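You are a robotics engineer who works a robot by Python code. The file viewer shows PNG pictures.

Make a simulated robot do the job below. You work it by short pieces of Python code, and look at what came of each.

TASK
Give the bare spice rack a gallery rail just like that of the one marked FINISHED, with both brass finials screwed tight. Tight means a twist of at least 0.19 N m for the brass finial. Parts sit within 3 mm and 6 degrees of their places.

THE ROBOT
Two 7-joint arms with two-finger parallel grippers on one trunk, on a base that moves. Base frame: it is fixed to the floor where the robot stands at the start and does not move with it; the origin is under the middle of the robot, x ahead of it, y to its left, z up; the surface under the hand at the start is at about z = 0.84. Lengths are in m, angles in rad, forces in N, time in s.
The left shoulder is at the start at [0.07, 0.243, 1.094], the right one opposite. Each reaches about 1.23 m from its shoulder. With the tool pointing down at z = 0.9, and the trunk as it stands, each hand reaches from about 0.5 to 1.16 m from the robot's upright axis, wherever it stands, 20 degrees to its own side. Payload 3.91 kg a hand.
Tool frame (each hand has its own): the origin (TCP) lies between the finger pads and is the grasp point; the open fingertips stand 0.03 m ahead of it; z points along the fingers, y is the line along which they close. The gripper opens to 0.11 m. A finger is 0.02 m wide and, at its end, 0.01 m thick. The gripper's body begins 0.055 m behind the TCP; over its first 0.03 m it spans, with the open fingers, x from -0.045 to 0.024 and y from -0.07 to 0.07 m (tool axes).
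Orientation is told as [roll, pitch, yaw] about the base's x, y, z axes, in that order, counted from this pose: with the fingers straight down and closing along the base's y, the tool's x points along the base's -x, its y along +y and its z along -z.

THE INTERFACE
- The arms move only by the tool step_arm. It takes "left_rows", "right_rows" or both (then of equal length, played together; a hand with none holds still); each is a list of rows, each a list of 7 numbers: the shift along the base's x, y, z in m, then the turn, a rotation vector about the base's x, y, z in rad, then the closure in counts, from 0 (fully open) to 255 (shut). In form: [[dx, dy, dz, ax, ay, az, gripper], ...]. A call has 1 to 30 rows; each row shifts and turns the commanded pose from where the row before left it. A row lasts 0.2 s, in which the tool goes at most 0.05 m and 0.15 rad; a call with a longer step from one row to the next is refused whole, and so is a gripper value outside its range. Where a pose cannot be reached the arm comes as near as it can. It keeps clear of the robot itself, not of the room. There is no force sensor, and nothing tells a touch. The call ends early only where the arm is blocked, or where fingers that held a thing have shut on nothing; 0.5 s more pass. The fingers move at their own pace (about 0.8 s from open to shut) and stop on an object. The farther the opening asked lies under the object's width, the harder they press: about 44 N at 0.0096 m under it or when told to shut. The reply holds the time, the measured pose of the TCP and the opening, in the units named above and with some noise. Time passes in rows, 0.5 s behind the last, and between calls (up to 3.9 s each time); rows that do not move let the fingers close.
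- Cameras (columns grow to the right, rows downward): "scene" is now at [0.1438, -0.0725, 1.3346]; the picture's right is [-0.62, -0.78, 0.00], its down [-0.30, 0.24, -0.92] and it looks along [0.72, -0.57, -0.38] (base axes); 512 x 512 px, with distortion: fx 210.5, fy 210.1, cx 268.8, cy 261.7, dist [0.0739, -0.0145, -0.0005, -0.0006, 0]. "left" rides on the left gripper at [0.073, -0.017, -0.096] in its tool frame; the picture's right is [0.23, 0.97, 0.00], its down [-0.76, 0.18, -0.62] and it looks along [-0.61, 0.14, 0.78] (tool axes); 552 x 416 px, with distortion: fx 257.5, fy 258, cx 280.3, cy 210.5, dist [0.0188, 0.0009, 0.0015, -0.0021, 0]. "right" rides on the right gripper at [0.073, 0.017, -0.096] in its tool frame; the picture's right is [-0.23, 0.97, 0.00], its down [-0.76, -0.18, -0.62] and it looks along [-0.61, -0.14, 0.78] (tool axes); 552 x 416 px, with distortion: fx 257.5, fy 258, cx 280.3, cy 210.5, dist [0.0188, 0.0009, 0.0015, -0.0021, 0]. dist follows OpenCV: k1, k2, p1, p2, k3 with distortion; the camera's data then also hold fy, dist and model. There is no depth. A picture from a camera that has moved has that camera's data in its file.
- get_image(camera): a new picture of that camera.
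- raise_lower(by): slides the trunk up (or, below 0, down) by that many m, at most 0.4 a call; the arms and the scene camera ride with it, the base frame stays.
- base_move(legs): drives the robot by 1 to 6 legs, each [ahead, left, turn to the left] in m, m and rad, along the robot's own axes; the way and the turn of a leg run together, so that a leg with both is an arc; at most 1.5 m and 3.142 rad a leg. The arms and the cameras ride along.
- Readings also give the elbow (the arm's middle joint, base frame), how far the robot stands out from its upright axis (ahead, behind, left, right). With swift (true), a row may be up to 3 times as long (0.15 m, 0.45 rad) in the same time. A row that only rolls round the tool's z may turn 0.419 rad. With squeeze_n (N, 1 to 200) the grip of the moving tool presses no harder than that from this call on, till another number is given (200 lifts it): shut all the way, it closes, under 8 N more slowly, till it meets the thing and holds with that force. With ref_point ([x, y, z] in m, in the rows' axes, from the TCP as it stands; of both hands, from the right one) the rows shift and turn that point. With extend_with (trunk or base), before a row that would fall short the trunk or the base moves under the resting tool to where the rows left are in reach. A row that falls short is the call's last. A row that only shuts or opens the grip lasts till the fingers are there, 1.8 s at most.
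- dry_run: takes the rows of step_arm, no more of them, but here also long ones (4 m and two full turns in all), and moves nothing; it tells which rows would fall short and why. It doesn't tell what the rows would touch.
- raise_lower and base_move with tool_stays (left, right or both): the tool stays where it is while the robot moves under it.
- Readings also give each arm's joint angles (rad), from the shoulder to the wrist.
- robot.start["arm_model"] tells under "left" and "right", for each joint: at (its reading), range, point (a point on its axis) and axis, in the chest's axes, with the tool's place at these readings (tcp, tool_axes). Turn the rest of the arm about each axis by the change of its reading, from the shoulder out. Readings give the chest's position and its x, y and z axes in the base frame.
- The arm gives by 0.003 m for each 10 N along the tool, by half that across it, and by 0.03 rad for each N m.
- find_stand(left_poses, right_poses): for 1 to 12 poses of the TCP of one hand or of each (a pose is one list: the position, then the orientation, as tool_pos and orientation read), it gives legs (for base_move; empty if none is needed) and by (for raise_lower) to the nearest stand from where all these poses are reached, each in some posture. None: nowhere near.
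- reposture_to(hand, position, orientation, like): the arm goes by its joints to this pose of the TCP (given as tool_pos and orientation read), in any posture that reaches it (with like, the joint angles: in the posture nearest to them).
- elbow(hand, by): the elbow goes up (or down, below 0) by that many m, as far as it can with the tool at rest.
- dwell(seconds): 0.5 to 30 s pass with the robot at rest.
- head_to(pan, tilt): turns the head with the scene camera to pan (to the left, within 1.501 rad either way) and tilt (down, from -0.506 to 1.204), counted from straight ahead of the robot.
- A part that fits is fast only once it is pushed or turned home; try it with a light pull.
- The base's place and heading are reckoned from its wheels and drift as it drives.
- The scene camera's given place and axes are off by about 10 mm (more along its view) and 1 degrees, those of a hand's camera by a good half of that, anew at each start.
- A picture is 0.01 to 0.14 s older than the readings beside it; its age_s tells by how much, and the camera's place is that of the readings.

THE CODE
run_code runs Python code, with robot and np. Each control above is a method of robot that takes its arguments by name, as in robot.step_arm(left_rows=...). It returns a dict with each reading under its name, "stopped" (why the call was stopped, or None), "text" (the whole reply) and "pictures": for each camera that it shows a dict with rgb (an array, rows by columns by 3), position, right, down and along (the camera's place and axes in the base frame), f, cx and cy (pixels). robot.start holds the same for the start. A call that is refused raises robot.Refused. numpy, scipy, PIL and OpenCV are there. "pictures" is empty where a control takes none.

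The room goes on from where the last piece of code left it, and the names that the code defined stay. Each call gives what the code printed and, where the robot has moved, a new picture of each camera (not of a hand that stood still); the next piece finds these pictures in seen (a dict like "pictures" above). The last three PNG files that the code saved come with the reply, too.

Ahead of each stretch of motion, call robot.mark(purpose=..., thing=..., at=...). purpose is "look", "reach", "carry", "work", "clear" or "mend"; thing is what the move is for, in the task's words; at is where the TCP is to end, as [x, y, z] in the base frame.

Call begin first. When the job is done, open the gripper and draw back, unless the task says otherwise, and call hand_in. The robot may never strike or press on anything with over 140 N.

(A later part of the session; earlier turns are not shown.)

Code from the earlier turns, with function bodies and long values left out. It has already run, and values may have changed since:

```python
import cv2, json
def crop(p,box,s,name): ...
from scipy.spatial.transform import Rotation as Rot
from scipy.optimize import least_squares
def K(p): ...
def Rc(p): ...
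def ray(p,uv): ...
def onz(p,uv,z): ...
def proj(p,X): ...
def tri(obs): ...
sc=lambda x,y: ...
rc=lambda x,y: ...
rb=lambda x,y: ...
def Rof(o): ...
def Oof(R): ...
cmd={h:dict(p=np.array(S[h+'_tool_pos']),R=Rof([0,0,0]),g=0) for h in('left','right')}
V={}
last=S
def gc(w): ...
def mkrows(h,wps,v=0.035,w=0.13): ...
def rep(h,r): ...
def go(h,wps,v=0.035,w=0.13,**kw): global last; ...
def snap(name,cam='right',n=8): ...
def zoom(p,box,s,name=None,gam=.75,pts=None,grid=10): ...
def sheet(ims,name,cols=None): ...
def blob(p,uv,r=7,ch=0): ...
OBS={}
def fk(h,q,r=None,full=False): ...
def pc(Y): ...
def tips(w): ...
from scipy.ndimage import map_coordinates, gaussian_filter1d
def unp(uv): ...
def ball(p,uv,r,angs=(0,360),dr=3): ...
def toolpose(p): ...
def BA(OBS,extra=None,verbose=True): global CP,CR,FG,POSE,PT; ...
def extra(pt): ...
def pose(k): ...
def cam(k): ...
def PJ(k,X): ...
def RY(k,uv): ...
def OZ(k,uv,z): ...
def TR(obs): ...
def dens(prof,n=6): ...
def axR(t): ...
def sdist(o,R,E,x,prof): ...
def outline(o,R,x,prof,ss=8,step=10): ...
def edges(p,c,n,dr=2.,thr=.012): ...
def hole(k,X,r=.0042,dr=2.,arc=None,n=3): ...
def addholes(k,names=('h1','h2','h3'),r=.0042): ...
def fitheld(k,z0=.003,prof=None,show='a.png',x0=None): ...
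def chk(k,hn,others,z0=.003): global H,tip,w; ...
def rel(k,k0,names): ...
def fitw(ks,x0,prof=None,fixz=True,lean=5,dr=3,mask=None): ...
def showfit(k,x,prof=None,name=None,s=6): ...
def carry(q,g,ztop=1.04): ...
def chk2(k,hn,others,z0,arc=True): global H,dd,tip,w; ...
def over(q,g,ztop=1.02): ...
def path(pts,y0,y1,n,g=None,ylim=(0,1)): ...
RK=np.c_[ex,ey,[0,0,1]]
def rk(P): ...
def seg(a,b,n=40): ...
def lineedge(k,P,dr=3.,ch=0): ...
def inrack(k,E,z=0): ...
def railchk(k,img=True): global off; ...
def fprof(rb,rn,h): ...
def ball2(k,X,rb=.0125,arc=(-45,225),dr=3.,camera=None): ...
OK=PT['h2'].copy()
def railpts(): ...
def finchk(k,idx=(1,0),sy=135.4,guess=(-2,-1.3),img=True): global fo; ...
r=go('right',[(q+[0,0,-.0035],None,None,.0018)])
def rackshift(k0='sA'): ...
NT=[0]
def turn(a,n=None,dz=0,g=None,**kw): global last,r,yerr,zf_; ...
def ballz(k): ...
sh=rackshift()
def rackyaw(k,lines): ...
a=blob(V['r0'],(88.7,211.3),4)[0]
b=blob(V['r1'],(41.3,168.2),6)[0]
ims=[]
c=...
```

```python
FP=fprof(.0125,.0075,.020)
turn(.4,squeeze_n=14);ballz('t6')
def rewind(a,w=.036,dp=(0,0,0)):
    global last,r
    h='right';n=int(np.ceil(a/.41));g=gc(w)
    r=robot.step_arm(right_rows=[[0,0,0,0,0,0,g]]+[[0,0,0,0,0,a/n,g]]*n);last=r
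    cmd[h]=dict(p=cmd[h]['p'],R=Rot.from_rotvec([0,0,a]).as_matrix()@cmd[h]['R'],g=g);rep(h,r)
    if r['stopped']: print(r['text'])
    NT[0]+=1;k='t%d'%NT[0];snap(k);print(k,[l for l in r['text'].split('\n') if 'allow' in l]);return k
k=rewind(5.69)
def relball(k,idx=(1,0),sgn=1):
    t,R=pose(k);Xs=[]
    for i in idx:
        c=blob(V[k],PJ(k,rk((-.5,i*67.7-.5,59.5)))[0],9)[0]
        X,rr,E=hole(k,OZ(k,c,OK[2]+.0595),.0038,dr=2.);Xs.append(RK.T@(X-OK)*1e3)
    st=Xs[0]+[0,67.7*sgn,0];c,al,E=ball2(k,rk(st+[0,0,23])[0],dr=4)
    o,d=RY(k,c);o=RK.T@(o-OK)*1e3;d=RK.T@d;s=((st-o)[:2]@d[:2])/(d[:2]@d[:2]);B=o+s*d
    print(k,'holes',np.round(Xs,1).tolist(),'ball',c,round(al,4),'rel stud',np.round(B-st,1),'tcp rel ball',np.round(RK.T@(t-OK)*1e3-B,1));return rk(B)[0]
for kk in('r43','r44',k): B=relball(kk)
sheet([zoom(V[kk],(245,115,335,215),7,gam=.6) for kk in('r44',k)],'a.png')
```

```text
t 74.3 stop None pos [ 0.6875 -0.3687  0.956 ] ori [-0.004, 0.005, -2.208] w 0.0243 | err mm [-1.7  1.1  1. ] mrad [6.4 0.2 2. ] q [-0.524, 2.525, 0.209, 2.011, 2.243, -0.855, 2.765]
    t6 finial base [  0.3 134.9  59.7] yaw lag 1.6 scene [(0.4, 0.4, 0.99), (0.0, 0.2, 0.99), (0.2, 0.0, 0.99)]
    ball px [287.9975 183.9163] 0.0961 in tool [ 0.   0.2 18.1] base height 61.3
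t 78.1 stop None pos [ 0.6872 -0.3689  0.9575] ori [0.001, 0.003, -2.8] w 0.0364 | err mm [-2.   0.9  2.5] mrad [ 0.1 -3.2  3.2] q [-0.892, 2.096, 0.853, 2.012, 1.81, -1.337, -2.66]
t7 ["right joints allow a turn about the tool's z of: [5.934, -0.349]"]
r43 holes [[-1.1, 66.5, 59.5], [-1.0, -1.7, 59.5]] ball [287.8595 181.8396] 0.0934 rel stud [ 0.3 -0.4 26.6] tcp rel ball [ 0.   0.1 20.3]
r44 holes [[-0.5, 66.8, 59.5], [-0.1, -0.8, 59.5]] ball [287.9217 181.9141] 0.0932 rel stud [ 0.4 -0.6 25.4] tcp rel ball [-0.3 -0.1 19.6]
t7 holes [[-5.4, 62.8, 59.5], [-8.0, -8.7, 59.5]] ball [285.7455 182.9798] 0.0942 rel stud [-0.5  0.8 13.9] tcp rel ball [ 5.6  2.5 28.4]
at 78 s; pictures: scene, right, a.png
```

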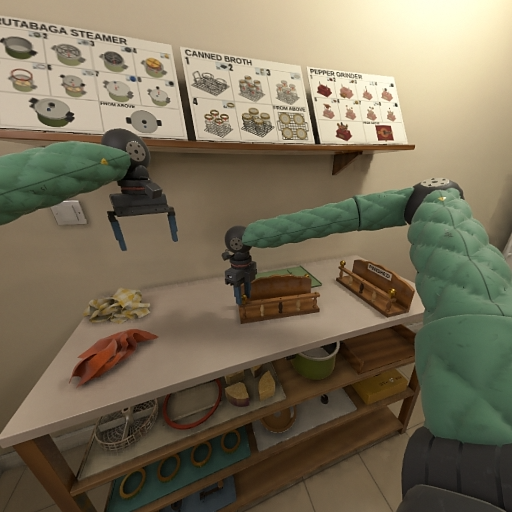

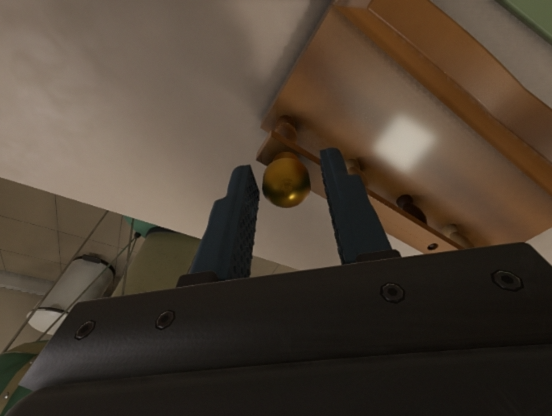

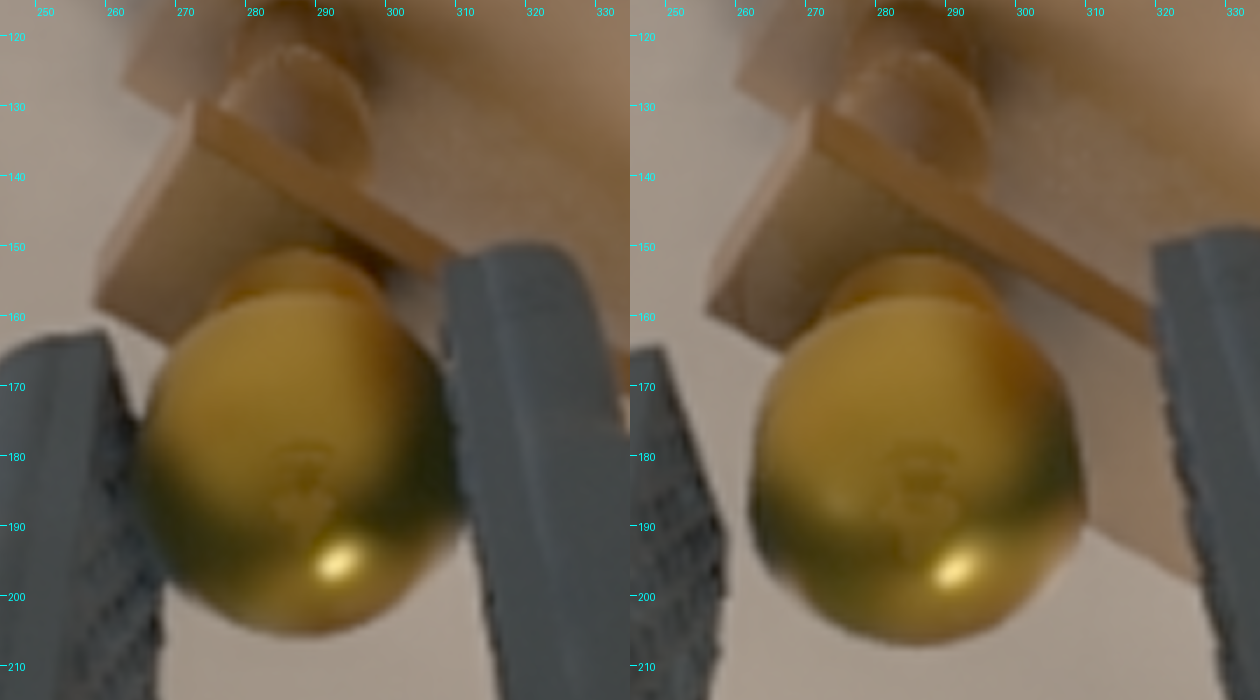

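```python
def handmask(k):
    w=V[k]['w'];m=np.zeros((416,552),np.uint8)
    for s in(-1,1):
        P=[(x,s*(w/2+y),z) for x in(-.011,.011) for y,z in[(-.001,.031),(.013,.031),(.022,.003),(.022,-.05),(-.001,-.05)]]
        cv2.fillConvexPoly(m,cv2.convexHull(pc((np.array(P)-CP)@CR).round().astype(np.int32)),1)
    cv2.fillConvexPoly(m,np.array([(0,308),(552,236),(552,416),(0,416)],np.int32),1)
    cv2.circle(m,(287,182),29,1,-1);cv2.circle(m,(287,162),17,1,-1)
    return cv2.dilate(m,np.ones((5,5),np.uint8))
def rackpose(k,sg=1,show=False):
    m=handmask(k);o0,R0_=cam(k);o0=RK.T@(o0-OK)*1e3;R0_=RK.T@R0_
    L=[((-13.1,sg*148,0),(-13.1,-sg*100,0),0),((-11,sg*150,0),(73,sg*150,0),0),((75,sg*146,0),(75,-sg*100,0),0),((-9,sg*146,59.5),(-9,-sg*100,59.5),1),((9,sg*146,59.5),(9,-sg*100,59.5),1),((-7,sg*149,59.5),(7,sg*149,59.5),1)]
    piv=np.array([0,sg*135.3,80.])
    def un(x):
        Q=Rot.from_rotvec(x[3:6]*1e-3).as_matrix();return piv+Q@(o0-piv)+x[:3],Q@R0_
    x=np.zeros(8)
    for it in range(4):
        o,R=un(x);dat=[]
        for a,b,isr in L:
            P=seg(a,b,max(8,int(np.linalg.norm(np.subtract(a,b))/3)));c=pc((P+isr*np.r_[x[6:],0]-o)@R);t=np.gradient(c,axis=0);n=np.c_[t[:,1],-t[:,0]];n/=np.linalg.norm(n,axis=1)[:,None]
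            ok=(((P-o)@R)[:,2]>30)&(c[:,0]>5)&(c[:,0]<546)&(c[:,1]>5)&(c[:,1]<400);ok[ok]=m[c[ok,1].astype(int),c[ok,0].astype(int)]==0
            if ok.sum()<3: continue
            P,c,n=P[ok],c[ok],n[ok];dr=2.5 if it<2 else 1.2;s=np.arange(-dr-1,dr+1.01,.1);X=c[:,None]+s[None,:,None]*n[:,None]
            pr=np.array([map_coordinates(V[k]['f32'][...,j],[X[...,1],X[...,0]],order=1,mode='nearest') for j in range(3)])
            g=np.linalg.norm(gaussian_filter1d(pr,5,order=1,axis=2,mode='nearest'),axis=0)[:,10:-10];i=g.argmax(1);ok=(i>0)&(i<g.shape[1]-1)&(g.max(1)>.4)
            dat.append((P[ok],X[np.arange(len(c)),i+10][ok],n[ok],isr))
        def f(x):
            o,R=un(x);return np.concatenate([((pc((P+isr*np.r_[x[6:],0]-o)@R)-E)*n).sum(1) for P,E,n,isr in dat if len(P)]+[.3*x/[1.5,1.5,.7,3,3,10,1,1]])
        x=least_squares(f,x,loss='soft_l1',f_scale=.3).x
    o,R=un(x);return x,o,R,np.concatenate([d[1] for d in dat])
def height(k,sg=1):
    x,o,R,E=rackpose(k,sg);t,Rt=pose(k);c,al,Eb=ball2(k,np.r_[rk((0,sg*135.3,83))[0]],dr=4,arc=(-50,230),camera=(rk(o)[0],RK@R))
    d=R@unp([c])[0];st=np.array([0,sg*135.3,59.5]);s=((st-o)[:2]@d[:2])/(d[:2]@d[:2]);B=o+s*d
    Bt=CP+CR@unp([c])[0]*s*1e-3
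    print(k,'corr',np.round(x,1),'ball',np.round(c,1),round(al,4),'over stud',np.round(B-st,1),'in tool',np.round(Bt*1e3,1));return B-st,Bt,np.r_[E,Eb],x
ims=[]
for kk in('r43','r44','t1','t2','t3','t4','t5','t6','t7'):
    E=height(kk)[2];ims.append(zoom(V[kk],(200,60,420,230),2.2,pts=E,grid=0))
sheet(ims,'a.png',3)
```

```text
r43 corr [ 1.2  0.8 -0.9  3.   2.1 -2.5  0.4  1.5] ball [287.9 181.8] 0.0936 over stud [ 0.5 -0.7 25.7] in tool [-0.1  0.1 20.3]
r44 corr [ 1.1  1.  -0.8  2.5  2.5 -4.   0.6  1.4] ball [288.  181.9] 0.0931 over stud [ 0.5 -0.7 23.7] in tool [-0.4  0.2 20.6]
t1 corr [ 0.4 -0.9 -0.8  0.6  0.7  4.   1.2 -0. ] ball [287.8 183.2] 0.0954 over stud [-0.7 -0.4 23.9] in tool [-0.3  0.  19.3]
t2 corr [ 0.4 -1.6  0.1  0.4  2.5 12.3  0.2 -0. ] ball [287.8 183.6] 0.0943 over stud [ 0.4 -0.3 23.6] in tool [-1.1 -0.1 20.2]
t3 corr [-0.5 -0.4  0.1  0.2  2.2 10.4  0.1  0. ] ball [287.9 183.9] 0.097 over stud [-0.  -0.  23.9] in tool [-0.5  0.  18.9]
t4 corr [-0.4  0.4  0.  -0.2 -1.  12.3 -0.3  1.6] ball [287.9 184.2] 0.0954 over stud [-0.1 -0.  24.4] in tool [-0.1  0.1 18. ]
t5 corr [ -1.4   0.3  -1.2   2.6 -18.3  15.9  -1.5   1.8] ball [287.9 184. ] 0.0955 over stud [-1.6 -0.1 23.9] in tool [ 0.4  0.2 17.4]
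t6 corr [-0.6  0.6  0.8 -0.2 -0.6 10.3 -0.3  1.5] ball [288. 184.] 0.0958 over stud [ 0.1 -0.  24.4] in tool [-0.1  0.1 18.2]
t7 corr [ 0.9 -0.1 -1.8  1.2  0.4  8.5  0.8  1.6] ball [285.8 182.7] 0.095 over stud [ 0.4 -0.6 21.7] in tool [ 0.5 -0.9 18.8]
at 78 s; pictures: a.png
```

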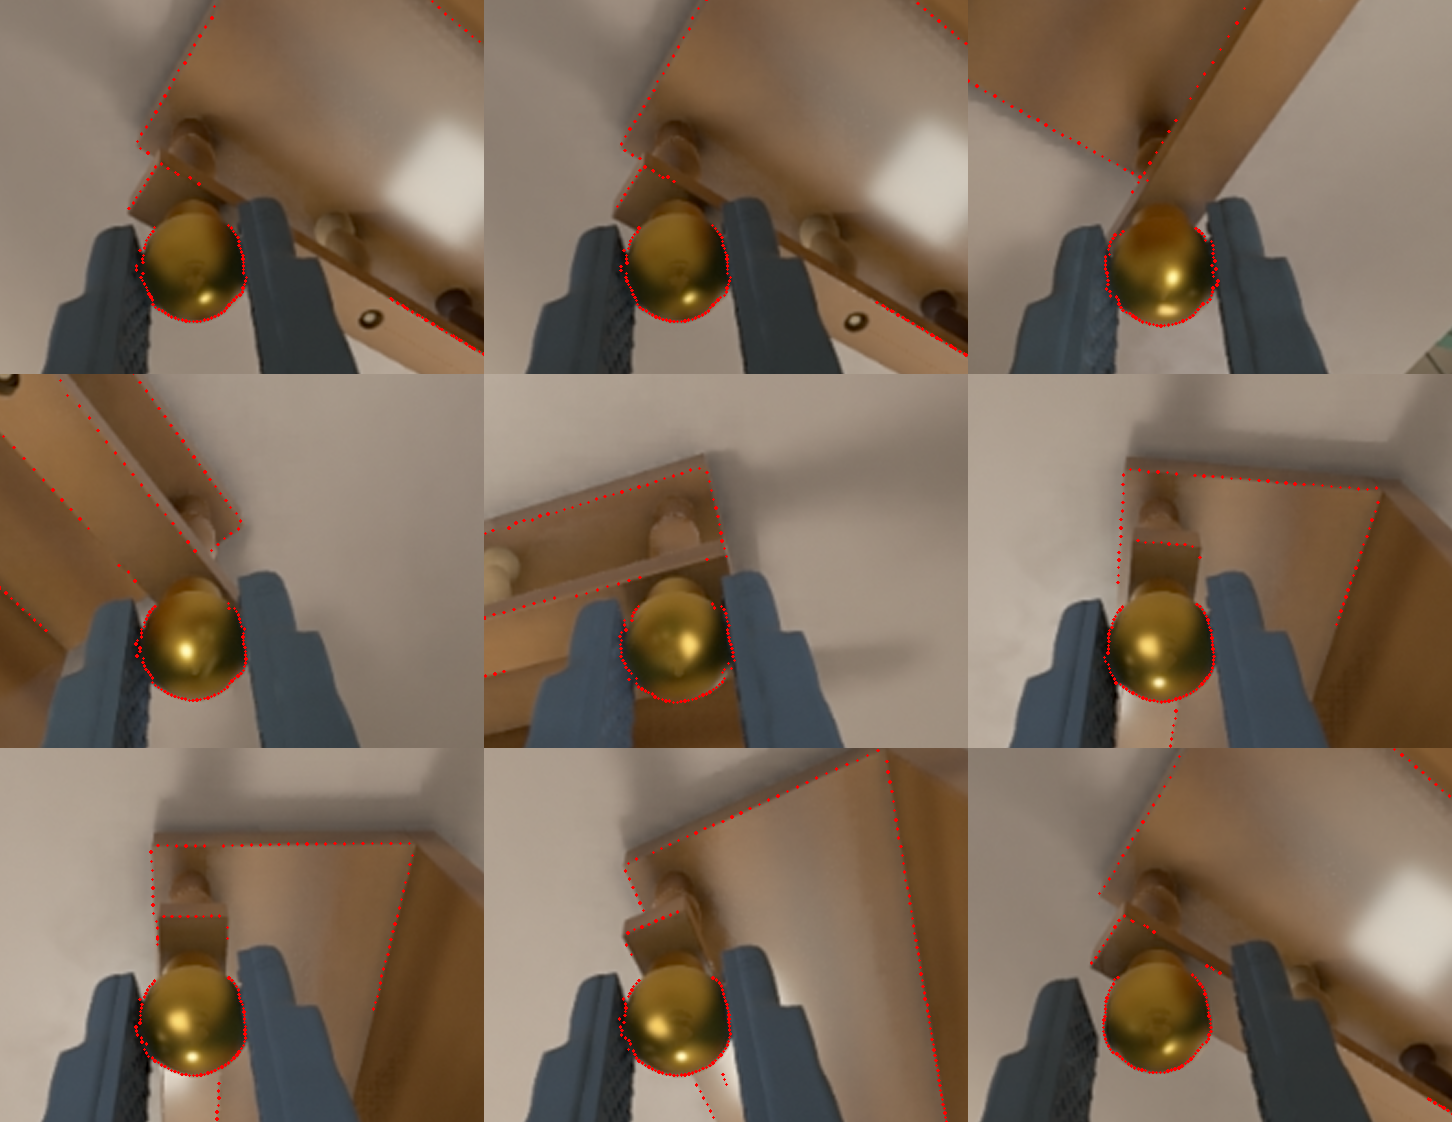

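```python
def close(sq,dp=(0,0,0)):
    global r
    r=go('right',([(cmd['right']['p']+dp,None,None)] if np.any(dp) else [])+[(None,None,255)],squeeze_n=sq)
def stroke(steps,sg=1,dz=0,lim=5.5):
    for i,a in enumerate(steps):
        turn(a,dz=dz if i==2 else 0);k='t%d'%NT[0]
        try: x=height(k,sg)[3]
        except Exception as e: print(e);return False
        sh=rackshift();j=0 if sg>0 else 1
        if yerr>lim or abs(sh[j][1]-sh[2][1])>1.3 or sh[j][2]<.9 or r['stopped']: print('STOP at step',i);return False
    return True
close(8)
ok=stroke([1.2,1.2,1.2,1.2,.8],dz=-.0007)
```

```text
t 79.9 stop None pos [ 0.6876 -0.3685  0.9586] ori [-0.001, 0.002, -2.798] w 0.0243 | err mm [-1.6  1.3  3.6] mrad [ 1.6 -1.6  5.2] q [-0.892, 2.096, 0.853, 2.012, 1.812, -1.335, -2.663]
t 81.0 stop None pos [ 0.6858 -0.3679  0.958 ] ori [-0.001, -0.001, 2.279] w 0.0244 | err mm [-3.4  1.9  3. ] mrad [ 1.4 -0.1 -1. ] q [-0.824, 2.129, 0.759, 2.011, 1.843, -1.285, -1.473]
    t8 finial base [ -1.9 135.3  60.5] yaw lag -0.6 scene [(0.2, 0.6, 0.99), (0.0, 0.4, 0.99), (0.0, 0.2, 0.99)]
t8 corr [-1.1 -0.6  1.  -1.2 -0.3  8.6 -0.5 -0. ] ball [287.  183.1] 0.0963 over stud [-1.1 -1.6 27.9] in tool [ 2.1  0.1 15.8]
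t 82.0 stop None pos [ 0.6862 -0.3676  0.9577] ori [0.002, 0.004, 1.08] w 0.0244 | err mm [-3.   2.2  2.7] mrad [-2.6  3.6 -0. ] q [-0.75, 2.183, 0.651, 2.009, 1.892, -1.223, -0.297]
    t9 finial base [ -1.3 135.   60.3] yaw lag 1.6 scene [(0.2, 0.4, 0.99), (0.0, 0.2, 0.99), (0.0, 0.0, 1.0)]
t9 corr [  0.3  -0.7  -0.6  -0.3 -12.7  12.8  -1.3  -0. ] ball [287.7 183.4] 0.0944 over stud [-0.9  0.2 21.5] in tool [-1.1 -0.2 20.4]
t 83.3 stop None pos [ 0.6872 -0.3686  0.958 ] ori [0.005, -0.004, -0.122] w 0.0244 | err mm [-2.   1.2  3.7] mrad [ 4.5 -4.6 -2. ] q [-0.663, 2.251, 0.517, 2.014, 1.955, -1.124, 0.871]
    t10 finial base [  0.1 134.9  60.4] yaw lag -1.8 scene [(0.4, 0.4, 0.99), (0.0, 0.2, 0.99), (0.2, 0.0, 0.99)]
t10 corr [-0.5 -0.1 -0.5 -0.6 -0.3 12.3 -0.1 -0. ] ball [286.8 183.9] 0.0945 over stud [ 0.1 -0.8 23. ] in tool [-0.4 -0.6 19. ]
t 84.3 stop None pos [ 0.6873 -0.3687  0.9578] ori [-0.003, 0.002, -1.317] w 0.0244 | err mm [-1.9  1.1  3.5] mrad [1.2 3.4 3. ] q [-0.585, 2.368, 0.368, 2.011, 2.068, -1.007, 1.997]
    t11 finial base [  0.2 134.2  60.2] yaw lag 3.3 scene [(0.6, 0.4, 0.99), (0.2, 0.2, 0.99), (0.2, 0.0, 0.99)]
t11 corr [ 1.4  0.2 -4.4 -1.4 -0.4 10.1  0.   2.1] ball [287.  183.2] 0.098 over stud [ 0.8  0.5 21.7] in tool [ 1.7 -0.  16.3]
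t 85.2 stop None pos [ 0.6877 -0.3684  0.9576] ori [-0.001, 0.002, -2.12] w 0.0244 | err mm [-1.5  1.4  3.3] mrad [ 2.2 -0.2  0. ] q [-0.536, 2.485, 0.244, 2.011, 2.194, -0.89, 2.709]
    t12 finial base [ -0.4 134.4  60.1] yaw lag 0.4 scene [(0.6, 0.4, 0.99), (0.4, 0.2, 0.99), (0.4, 0.0, 0.99)]
t12 corr [ 0.1  1.  -0.6  1.7 -0.2 13.2 -0.1  1.4] ball [287.9 184.1] 0.0953 over stud [ 0.1 -0.  23.6] in tool [-0.1  0.1 18.1]
at 85 s; pictures: scene, right
```

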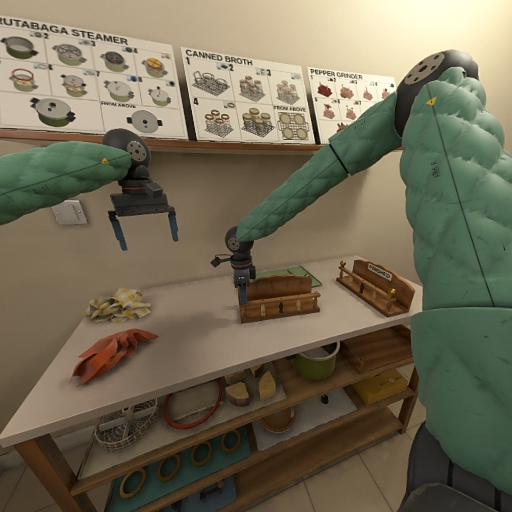

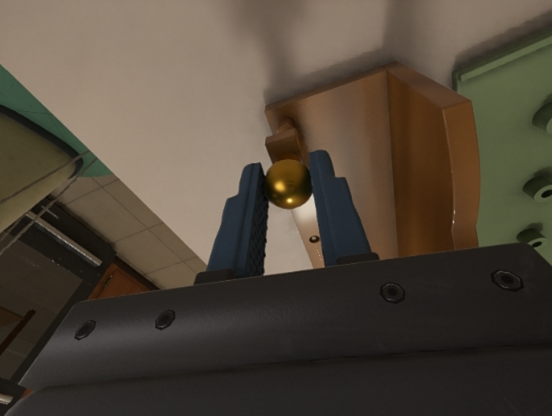

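```python
q=cmd['right']['p'].copy()
r=go('right',[(q,None,None),(q+[0,0,.004],None,None,.002)],squeeze_n=20)
snap('p1');height('p1');print(rackshift())
sheet([zoom(V[kk],(240,50,500,260),2.8,gam=.6,grid=20) for kk in('t6','t12','p1')]+[zoom(dict(f32=128+3*(V['p1']['f32']-V['t12']['f32'])),(240,50,500,260),2.8,gam=1,grid=20)],'a.png',2)
sheet([zoom(V[kk],(245,95,335,215),6,gam=.6) for kk in('t6','t12','p1')],'b.png')
```

```text
t 86.3 stop None pos [ 0.688  -0.3705  0.9595] ori [-0.004, 0.0, -2.12] w 0.0241 | err mm [-1.2 -0.7  1.2] mrad [ 2.1  3.4 -0. ] q [-0.546, 2.445, 0.286, 2.007, 2.155, -0.935, 2.738]
p1 corr [-0.6 -3.  -3.2 -2.4 -1.  14.2  0.2  0.4] ball [282.1 175.3] 0.0921 over stud [-1.1  0.4 22.4] in tool [ 4.8 -1.9 19.8]
[(0.4, 0.2, 0.99), (0.0, -0.2, 0.98), (0.4, 0.0, 0.99)]
at 86 s; pictures: scene, right, a.png, b.png
```

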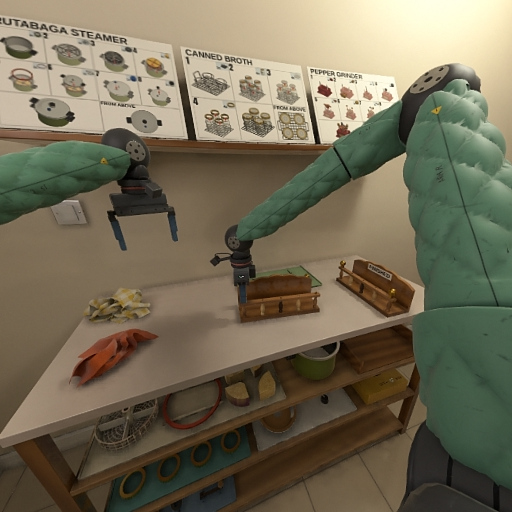

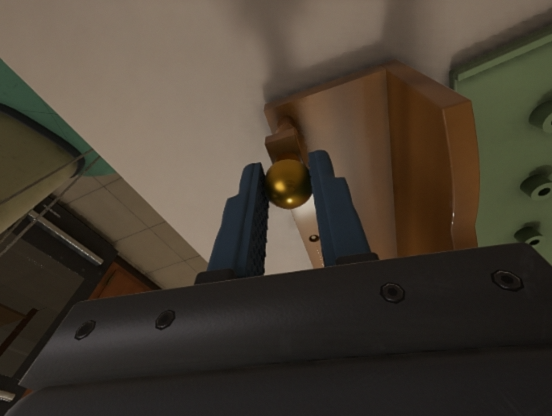

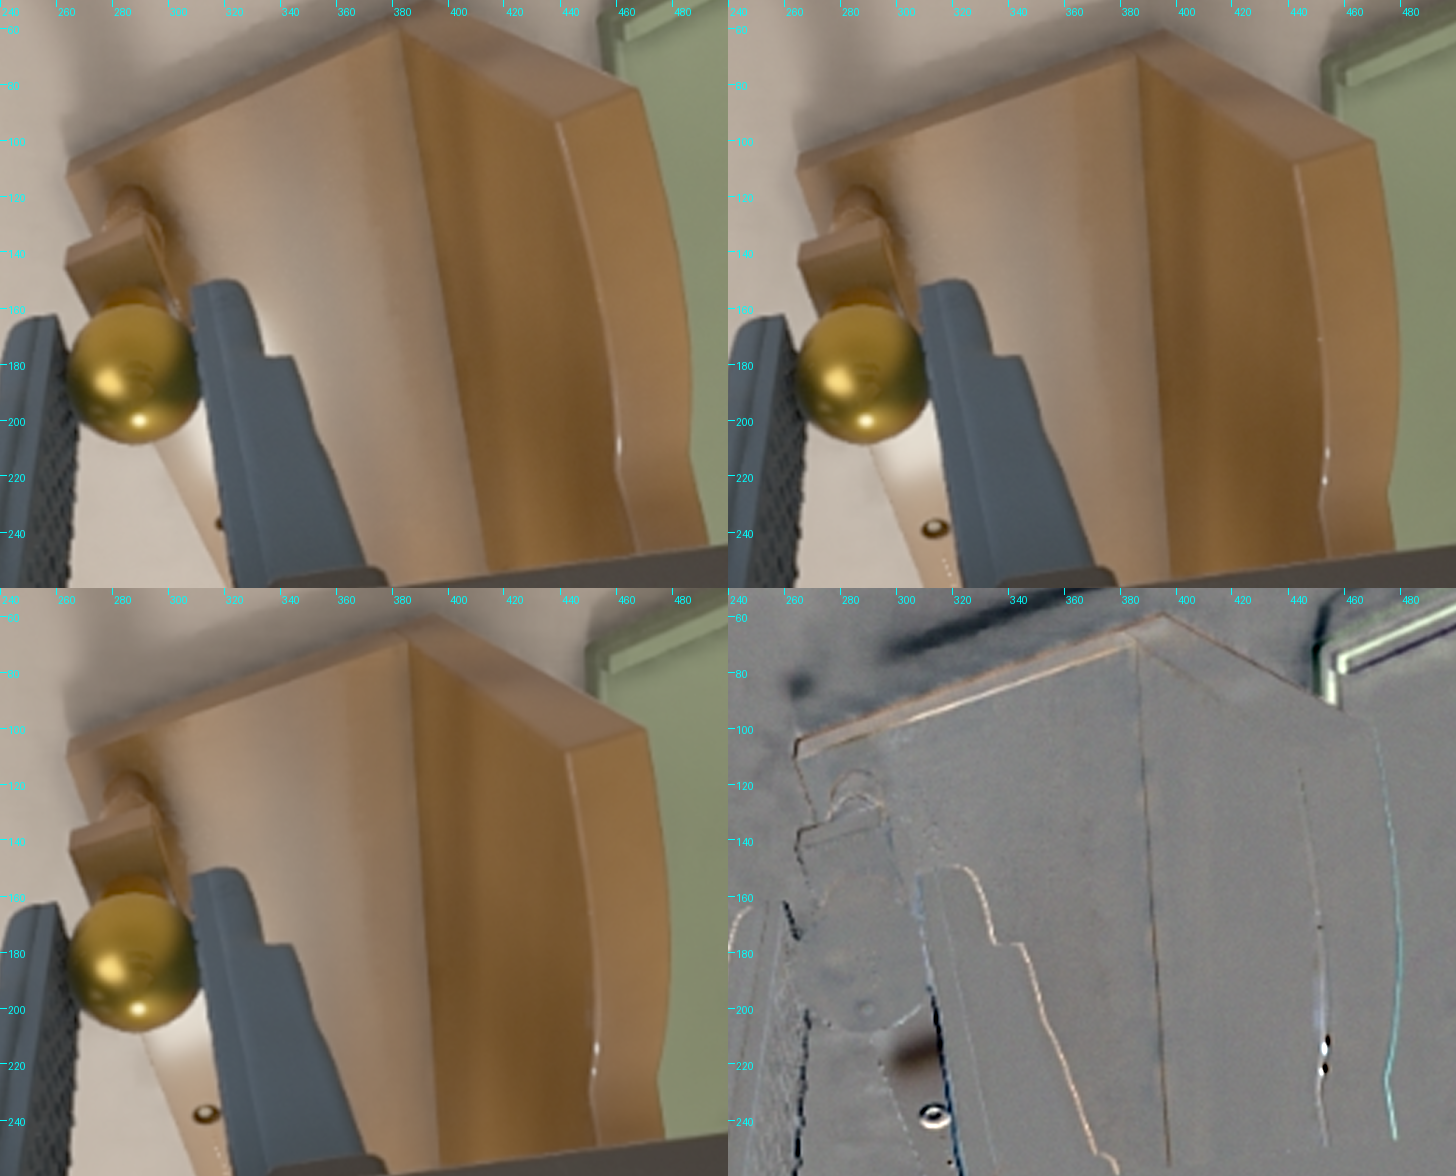

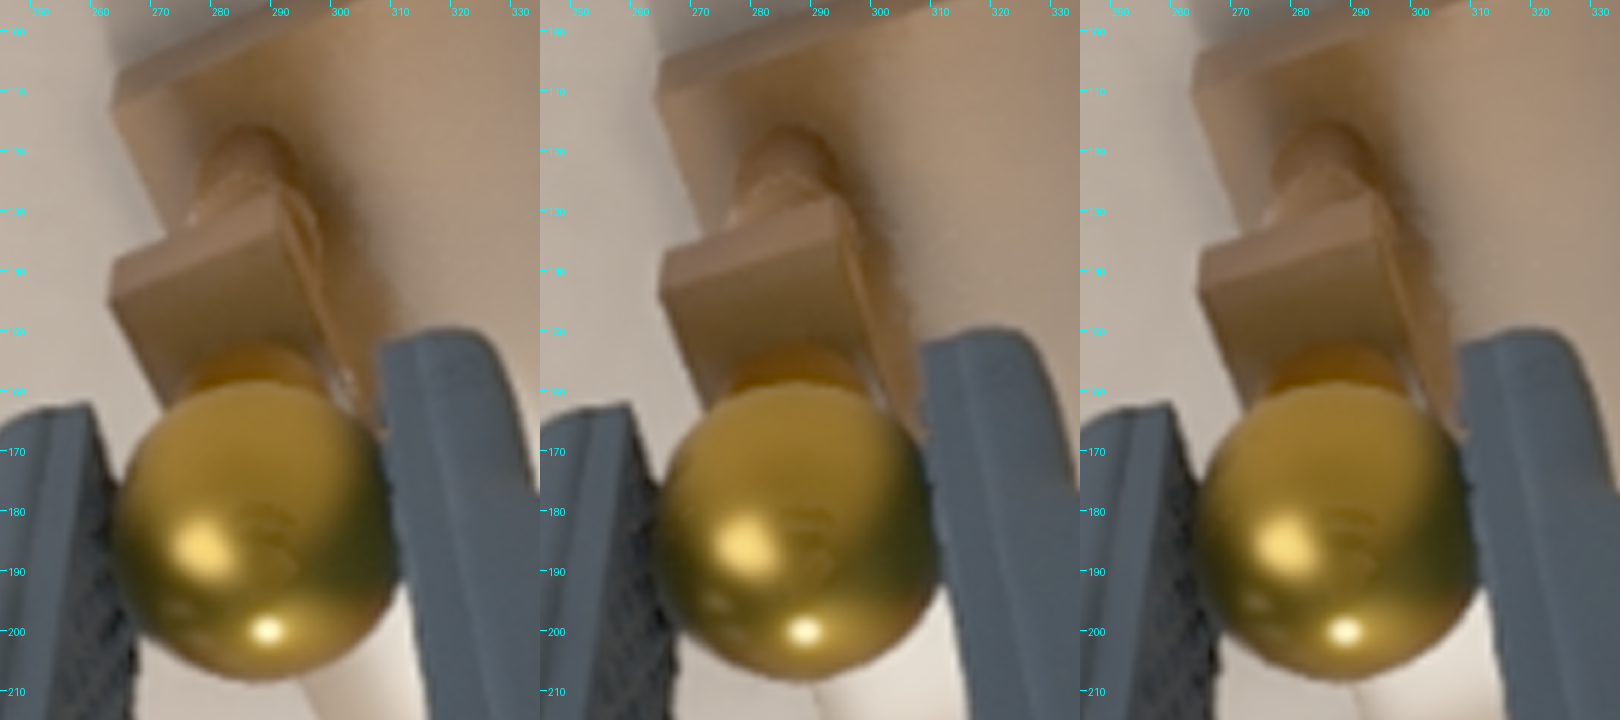

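```python
r=go('right',[(q,None,None,.002)])
snap('p2')
def toolpt(uv,z): D=CR@unp([uv])[0];return CP+D*(z-CP[2])/D[2]
def subc(k,uv): return cv2.cornerSubPix(V[k]['f32'][...,2].copy()-V[k]['f32'][...,0]*.3,np.array([[uv]],np.float32),(5,5),(-1,-1),(3,50,.001))[0,0]
for k,uv in[('t6',(467.8,81)),('t12',(470.6,99.5)),('p1',(470.6,99.5)),('p2',(470.6,99.5)),('t4',(458,167)),('t5',(463,153))]:
    c=subc(k,uv);P=toolpt(c,.018);print(k,c,P*1e3,np.hypot(*P[:2])*1e3)
def linedist(k,a,b,z,dr=3):
    E=lineedge(k,rk(seg(a,b)),dr);W=np.array([toolpt(e,z) for e in E])[:,:2]*1e3;u=np.linalg.svd(W-W.mean(0))[2][1];return round(abs(W.mean(0)@u),2),round(np.std(W@u),2)
for k in('t4','t5','t6','t11','t12','p2'): print(k,linedist(k,(75,140,0),(75,20,0),.102),linedist(k,(-5,150,0),(70,150,0),.102,2))
for k in('t2','t3','t9','t10'): print(k,linedist(k,(-13,140,0),(-13,75,0),.102,2))
```

```text
t 87.2 stop None pos [ 0.6889 -0.3688  0.9572] ori [-0.001, 0.0, -2.119] w 0.0241 | err mm [-0.3  1.   2.9] mrad [0.5 0.9 1. ] q [-0.569, 2.403, 0.33, 2.011, 2.1, -0.97, 2.779]
t6 [467.7602  81.3015] [32.0323 79.8247 18.    ] 86.01194826329429
t12 [470.7343  99.949 ] [24.1673 82.6367 18.    ] 86.09810014646183
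p1 [470.5796  99.8683] [24.2159 82.5678 18.    ] 86.04561859267233
p2 [470.394   99.7623] [24.2782 82.4842 18.    ] 85.98300688132204
t4 [458.8799 167.6465] [-8.858  84.5007 18.    ] 84.96370578225353
t5 [463.3912 153.6424] [-1.2455 85.0103 18.    ] 85.01943274593008
t4 (np.float64(75.71), np.float64(1.28)) (np.float64(14.35), np.float64(0.22))
t5 (np.float64(74.62), np.float64(1.14)) (np.float64(14.69), np.float64(0.36))
t6 (np.float64(75.26), np.float64(0.1)) (np.float64(14.33), np.float64(0.31))
t11 (np.float64(76.15), np.float64(1.53)) (np.float64(14.78), np.float64(0.77))
t12 (np.float64(75.37), np.float64(0.09)) (np.float64(14.21), np.float64(0.54))
p2 (np.float64(75.23), np.float64(0.09)) (np.float64(14.26), np.float64(0.28))
t2 (np.float64(12.91), np.float64(0.05))
t3 (np.float64(12.64), np.float64(0.5))
t9 (np.float64(12.89), np.float64(0.41))
t10 (np.float64(12.73), np.float64(0.24))
at 87 s; pictures: scene, right
```

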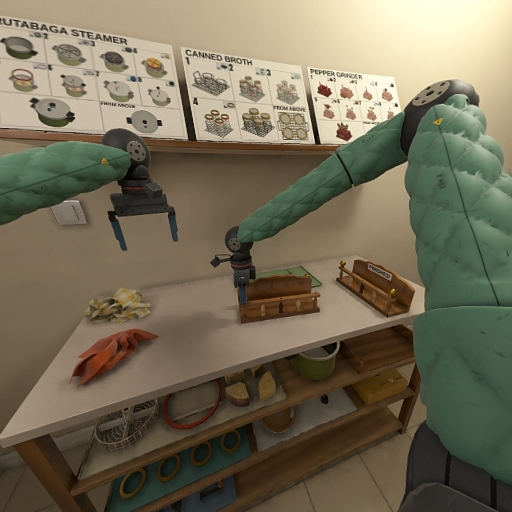

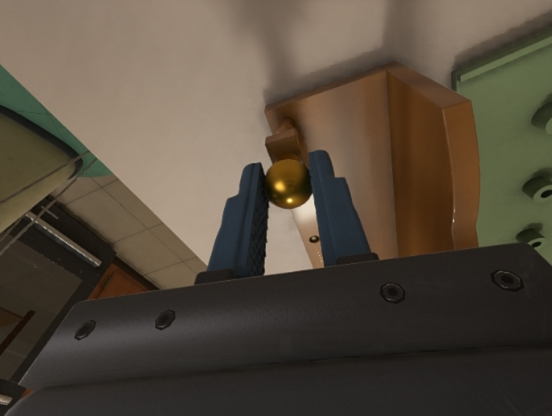

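```python
k=rewind(5.6);height(k)
close(25)
ok=stroke([.3,.9],lim=9)
```

```text
t 90.9 stop None pos [ 0.6865 -0.3666  0.9577] ori [0.001, -0.006, -2.799] w 0.0364 | err mm [-2.7  3.2  3.4] mrad [-2.9  5.3  4.2] q [-0.916, 2.093, 0.885, 2.009, 1.805, -1.356, -2.658]
t13 ["right joints allow a turn about the tool's z of: [5.934, -0.349]"]
t13 corr [ 1.6  2.2  1.8 -1.   4.3 -4.1  0.9  2.1] ball [290.1 184.4] 0.0943 over stud [-0.2  0.3 23.6] in tool [-1.9  0.9 20.2]
t 92.1 stop None pos [ 0.6862 -0.367   0.9574] ori [0.002, 0.0, -2.801] w 0.024 | err mm [-3.   2.8  3.1] mrad [-1.9 -0.7  2.2] q [-0.915, 2.091, 0.883, 2.012, 1.801, -1.353, -2.656]
t 92.7 stop None pos [ 0.6873 -0.3678  0.9566] ori [0.002, 0.0, -3.099] w 0.024 | err mm [-1.9  2.   2.3] mrad [-2.  -0.1  4.2] q [-0.862, 2.114, 0.812, 2.012, 1.824, -1.314, -2.365]
    t14 finial base [ -0.5 135.2  59.6] yaw lag 4.4 scene [(0.2, 0.4, 0.99), (0.0, 0.4, 0.99), (0.2, 0.0, 1.0)]
t14 corr [  5.8  -0.7  -9.    0.5 108.    4.8   7.6   1. ] ball [281.  199.4] 0.1016 over stud [-0.2  0.9 21. ] in tool [-5.  -4.6 12.5]
t 93.7 stop None pos [ 0.687  -0.3682  0.9568] ori [0.001, -0.004, 2.281] w 0.024 | err mm [-2.2  1.6  2.5] mrad [2.4 3.4 1. ] q [-0.798, 2.149, 0.719, 2.009, 1.862, -1.262, -1.484]
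    t15 finial base [ -0.2 135.   59.8] yaw lag 0.5 scene [(0.2, 0.4, 0.99), (-0.2, 0.4, 0.99), (0.2, 0.0, 1.0)]
t15 corr [ 0.9 -2.5  6.7  0.1  0.5 11.1  0.2 -0. ] ball [286.2 181.7] 0.0924 over stud [-0.8 -1.1 25. ] in tool [-2.  -1.1 23.7]
at 94 s; pictures: scene, right
```

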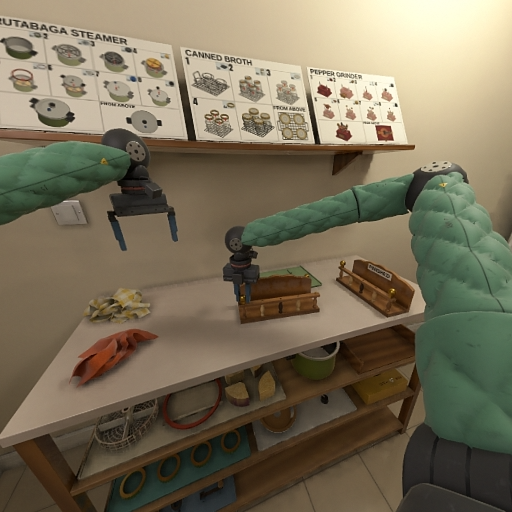

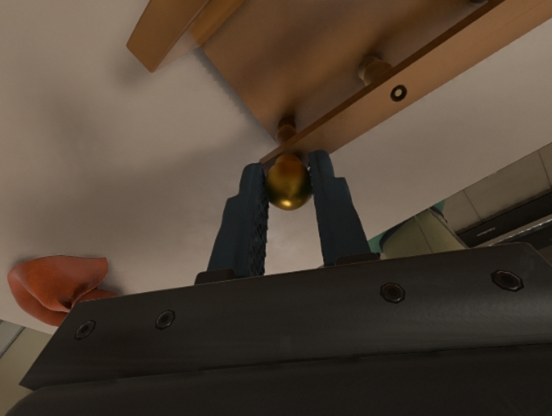

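```python
def ballpx(k):
    t,R=pose(k);c,al,E=ball2(k,t+R@[0,0,.018],dr=3,arc=(20,200));c2,al,E=ball2(k,t+R@toolpt(c,.018),dr=2,arc=(20,200));D=unp(E)
    o=least_squares(lambda x:(np.arccos(D@unp([x])[0])-.0935)*257,c2,loss='cauchy',f_scale=.3,diff_step=1e-4);return o.x
for k in('t8','t15'):
    c=blob(V[k],(398,93),12)[0];X,rr,E=hole(k,OZ(k,c,OK[2]+.0595),.0038);h_=PJ(k,X)[0];cn=subc(k,(152,72))
    print(k,ballpx(k),h_,cn,toolpt(h_,.042)*1e3,toolpt(cn,.018)*1e3)
print({k:np.round(ballpx(k),2).tolist() for k in['r43','r44']+['t%d'%i for i in range(1,16)]})
sheet([zoom(V[kk],(120,50,420,220),2.4,gam=.6,grid=20) for kk in('t8','t15')]+[zoom(dict(f32=128+4*(V['t15']['f32']-V['t8']['f32'])),(120,50,420,220),2.4,gam=1,grid=20)],'a.png',2)
sheet([zoom(V[kk],(245,105,335,215),5.5,gam=.5) for kk in('t8','t15','t14')],'b.png')
```

```text
t8 [287.8827 183.7897] [397.0193  90.5044] [152.0237  70.5714] [26.6049 61.2047 42.    ] [ 63.1679 -40.9535  18.    ]
t15 [287.7559 185.7494] [398.2173  93.0381] [151.4672  72.737 ] [25.2545 61.854  42.    ] [ 62.53   -41.5734  18.    ]
{'r43': [288.25, 181.84], 'r44': [288.45, 181.88], 't1': [287.58, 183.73], 't2': [287.95, 183.86], 't3': [287.48, 184.91], 't4': [287.95, 184.7], 't5': [287.94, 184.58], 't6': [288.2, 184.66], 't7': [285.57, 183.18], 't8': [287.88, 183.79], 't9': [287.24, 183.72], 't10': [286.67, 184.26], 't11': [288.45, 184.41], 't12': [287.97, 184.61], 't13': [290.19, 184.63], 't14': [288.4, 185.61], 't15': [287.76, 185.75]}
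at 94 s; pictures: a.png, b.png
```

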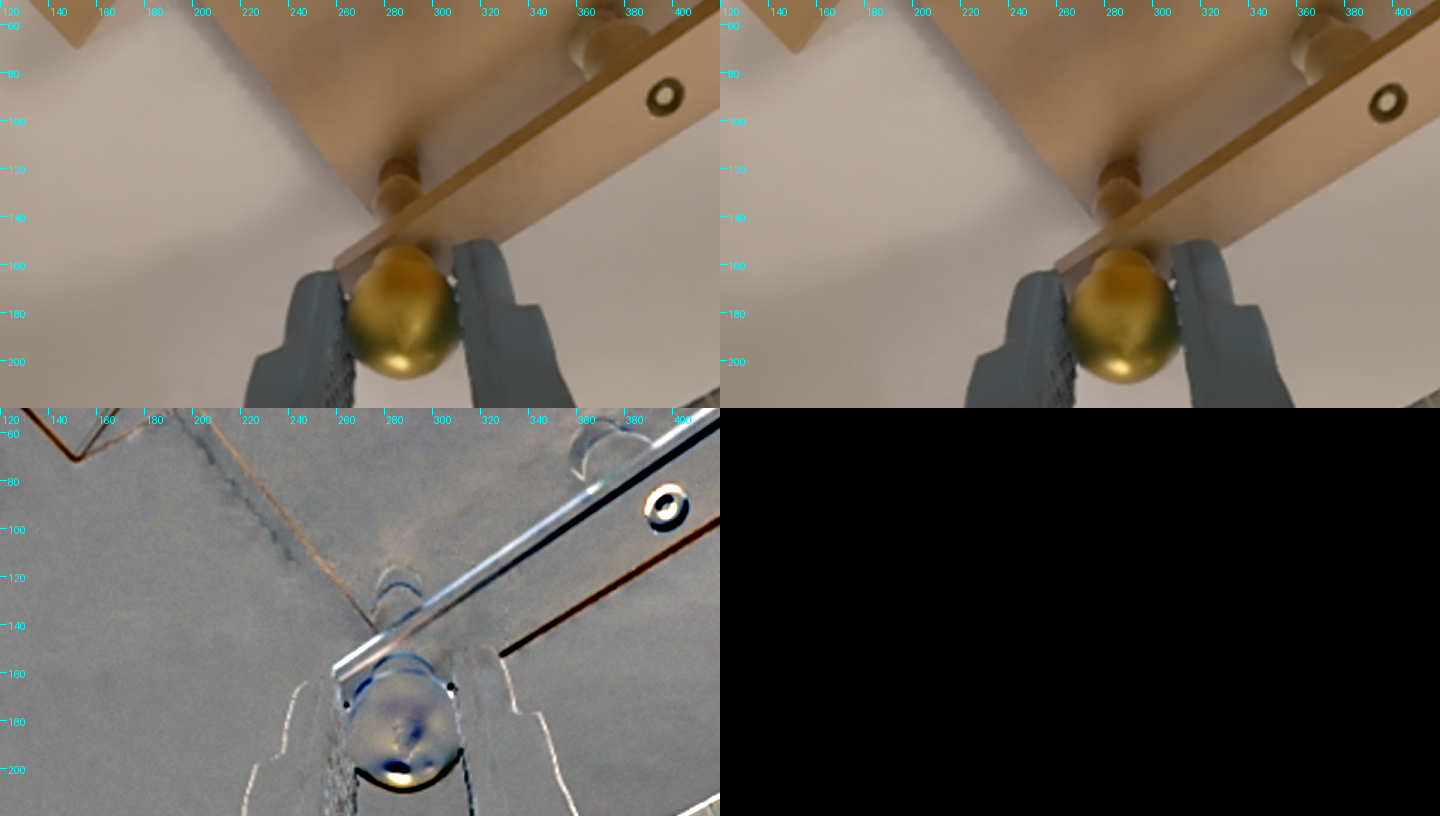

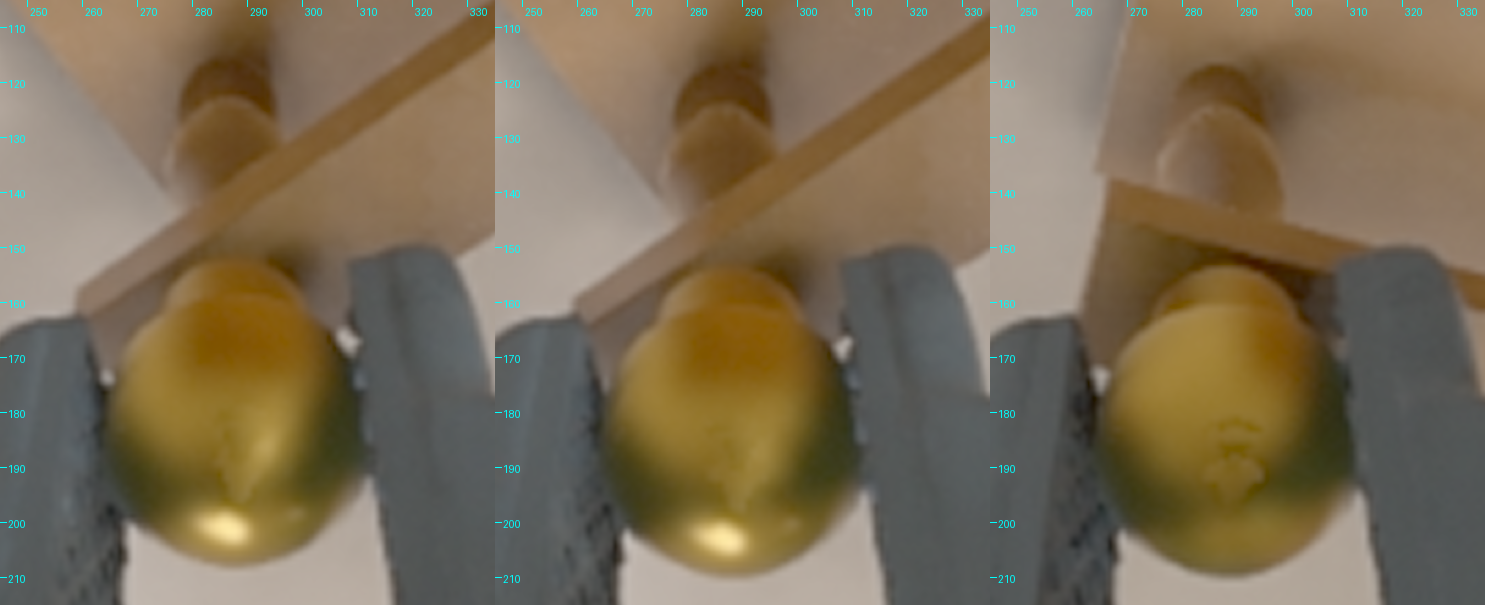

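```python
def stroke(steps,sg=1,dz={},lim=8):
    for i,a in enumerate(steps):
        turn(a,dz=dz.get(i,0));k='t%d'%NT[0];c=ballpx(k);print('     ball',c,'height',round(zf_+(c[1]-181.9)*.95,1))
        sh=rackshift();j=0 if sg>0 else 1
        if yerr>lim or abs(sh[j][1]-sh[2][1])>1.3 or sh[j][2]<.9 or r['stopped']: print('STOP at step',i);return False
    return True
ok=stroke([.8,.8,.8],dz={0:-.001})
```

```text
t 94.8 stop None pos [ 0.6874 -0.368   0.9566] ori [0.004, 0.0, 1.473] w 0.024 | err mm [-1.8  1.8  3.3] mrad [ 0.4  4.  -7. ] q [-0.752, 2.182, 0.653, 2.007, 1.892, -1.222, -0.691]
    t16 finial base [  0.  135.5  59.3] yaw lag -7.1 scene [(0.0, 0.4, 0.99), (-0.4, 0.2, 0.99), (0.2, -0.2, 0.99)]
     ball [287.5665 185.53  ] height 62.7
t 95.7 stop None pos [ 0.6867 -0.3678  0.956 ] ori [0.004, -0.001, 0.677] w 0.024 | err mm [-2.5  2.   2.7] mrad [ 3.7  1.7 -3. ] q [-0.698, 2.224, 0.569, 2.011, 1.932, -1.162, 0.084]
    t17 finial base [ -0.6 135.4  58.3] yaw lag -3.2 scene [(0.0, 0.4, 0.99), (-0.2, 0.2, 0.99), (0.0, -0.2, 0.99)]
     ball [288.3865 185.6129] height 61.8
t 96.8 stop None pos [ 0.6867 -0.3678  0.9558] ori [0.006, -0.001, -0.125] w 0.024 | err mm [-2.5  2.   2.5] mrad [ 5.8 -1.7 -5. ] q [-0.642, 2.281, 0.476, 2.012, 1.983, -1.091, 0.857]
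    t18 finial base [ -0.4 135.4  58.8] yaw lag -4.3 scene [(0.2, 0.6, 0.99), (0.0, 0.2, 0.99), (0.2, 0.0, 0.99)]
     ball [287.3694 185.724 ] height 62.4
at 97 s; pictures: scene, right
```

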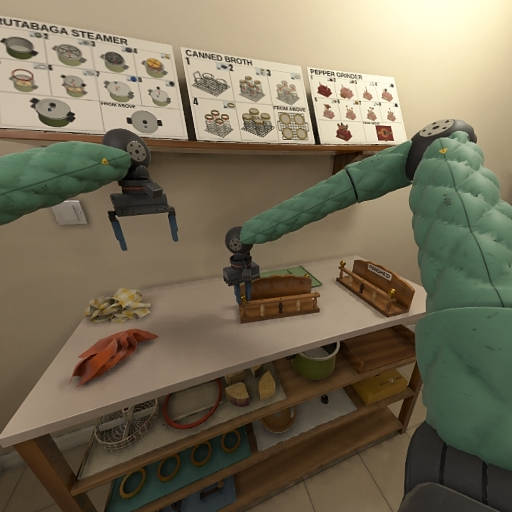

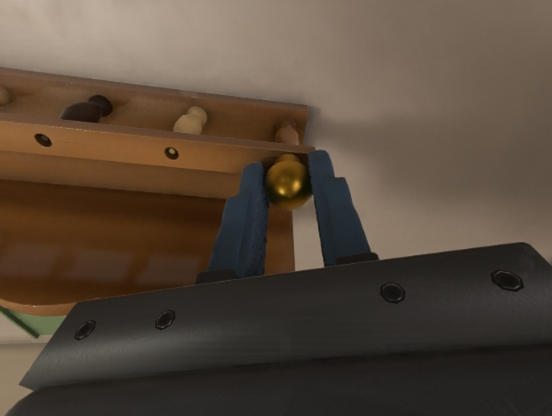

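```python
ims=[]
for k in('t14','t18','t10','t3'):
    ims.append(zoom(V[k],(235,125,325,215),8,gam=.55))
sheet(ims,'a.png',2)
zr=OK[2]+.0595
def railholes(k,idx):
    out=[]
    for i in idx:
        c=blob(V[k],PJ(k,rk((-.5-.012*(135-i*67.7),i*67.7,59.5)))[0],11)[0];X,rr,E=hole(k,OZ(k,c,zr),.0038);out.append(np.r_[RK.T@(X-OK)*1e3,rr*2e3])
    return np.array(out)
for k,idx in[('r43',(1,0)),('r44',(1,0)),('t14',(1,0)),('t18',(1,0)),('t10',(1,0)),('t3',(1,0)),('t1',(1,)),('t2',(1,)),('t8',(1,)),('t9',(1,)),('t15',(1,)),('t16',(1,)),('t17',(1,))]:
    Hh=railholes(k,idx);b=inrack(k,[ballpx(k)],59.5)[0];o=RK.T@(cam(k)[0]-OK)*1e3
    s=''
    if len(idx)==2:
        st=2*Hh[0,:3]-Hh[1,:3];d=b-o;u=(st-o)[:2]@d[:2]/(d[:2]@d[:2]);s=('spacing',round(np.linalg.norm(Hh[0,:2]-Hh[1,:2]),2),'ball over end hole',np.round(o+u*d-st,2))
    print(k,np.round(Hh[:,[0,1,3]],2).tolist(),np.round(b[:2],2),s)
for k,hs in[('r0',[(43.5,116.5),(69,170),(88.7,211.3)])]:
    W=np.array([OZ(k,blob(V[k],h,5)[0],zr) for h in hs]);st=W[2]+(W[2]-W[0])/2;print(np.linalg.norm(np.diff(W,axis=0),axis=1))
    o,d=RY(k,OBS[k,'F']);u=(st-o)[:2]@d[:2]/(d[:2]@d[:2]);print('finished',(o+u*d-st)*1e3)
    st=OZ('r1',blob(V['r1'],(41.3,168.2),6)[0],zr)+(W[2]-W[0])/2;o,d=RY('r1',OBS['r1','F']);u=(st-o)[:2]@d[:2]/(d[:2]@d[:2]);print('finished',(o+u*d-st)*1e3)
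```

```text
r43 [[-1.1, 66.55, 7.66], [-0.97, -1.67, 7.45]] [-14.95 124.04] ('spacing', np.float64(68.22), 'ball over end hole', array([ 0.68, -1.  , 26.94]))
r44 [[-0.49, 66.82, 7.59], [-8.26, -12.71, 7.31]] [-13.52 124.53] ('spacing', np.float64(79.9), 'ball over end hole', array([ 3.58, -5.28, 45.65]))
t14 [[-2.17, 67.06, 7.61], [-2.41, -1.21, 7.62]] [-16.39 129.71] ('spacing', np.float64(68.27), 'ball over end hole', array([ 0.31, -0.98, 23.15]))
t18 [[-0.33, 68.61, 7.71], [-1.57, 0.75, 7.64]] [ 15.79 137.45] ('spacing', np.float64(67.87), 'ball over end hole', array([ 0.15, -1.06, 22.16]))
t10 [[-0.03, 67.89, 7.7], [-0.97, -0.07, 7.63]] [ 16.34 136.61] ('spacing', np.float64(67.96), 'ball over end hole', array([ 0.18, -1.31, 23.12]))
t3 [[-0.09, 68.34, 7.7], [-0.75, 0.43, 7.59]] [ 16.4  131.15] ('spacing', np.float64(67.91), 'ball over end hole', array([-0.21, -0.76, 24.89]))
t1 [[-1.83, 69.17, 7.69]] [ -9.89 149.84] 
t2 [[-0.96, 69.33, 7.65]] [  9.24 149.47] 
t8 [[-3.06, 68.39, 7.62]] [-15.25 144.28] 
t9 [[-2.17, 68.75, 7.66]] [  2.47 150.38] 
t15 [[-2.54, 68.1, 7.77]] [-14.41 144.58] 
t16 [[-1.77, 69.6, 7.73]] [ -2.62 151.8 ] 
t17 [[-1.44, 69.53, 7.65]] [  8.46 148.61] 
[0.0671 0.0686]
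finished [ 0.1217  0.0828 20.1843]
finished [ 0.2309  0.0553 19.7711]
at 97 s; pictures: a.png
```

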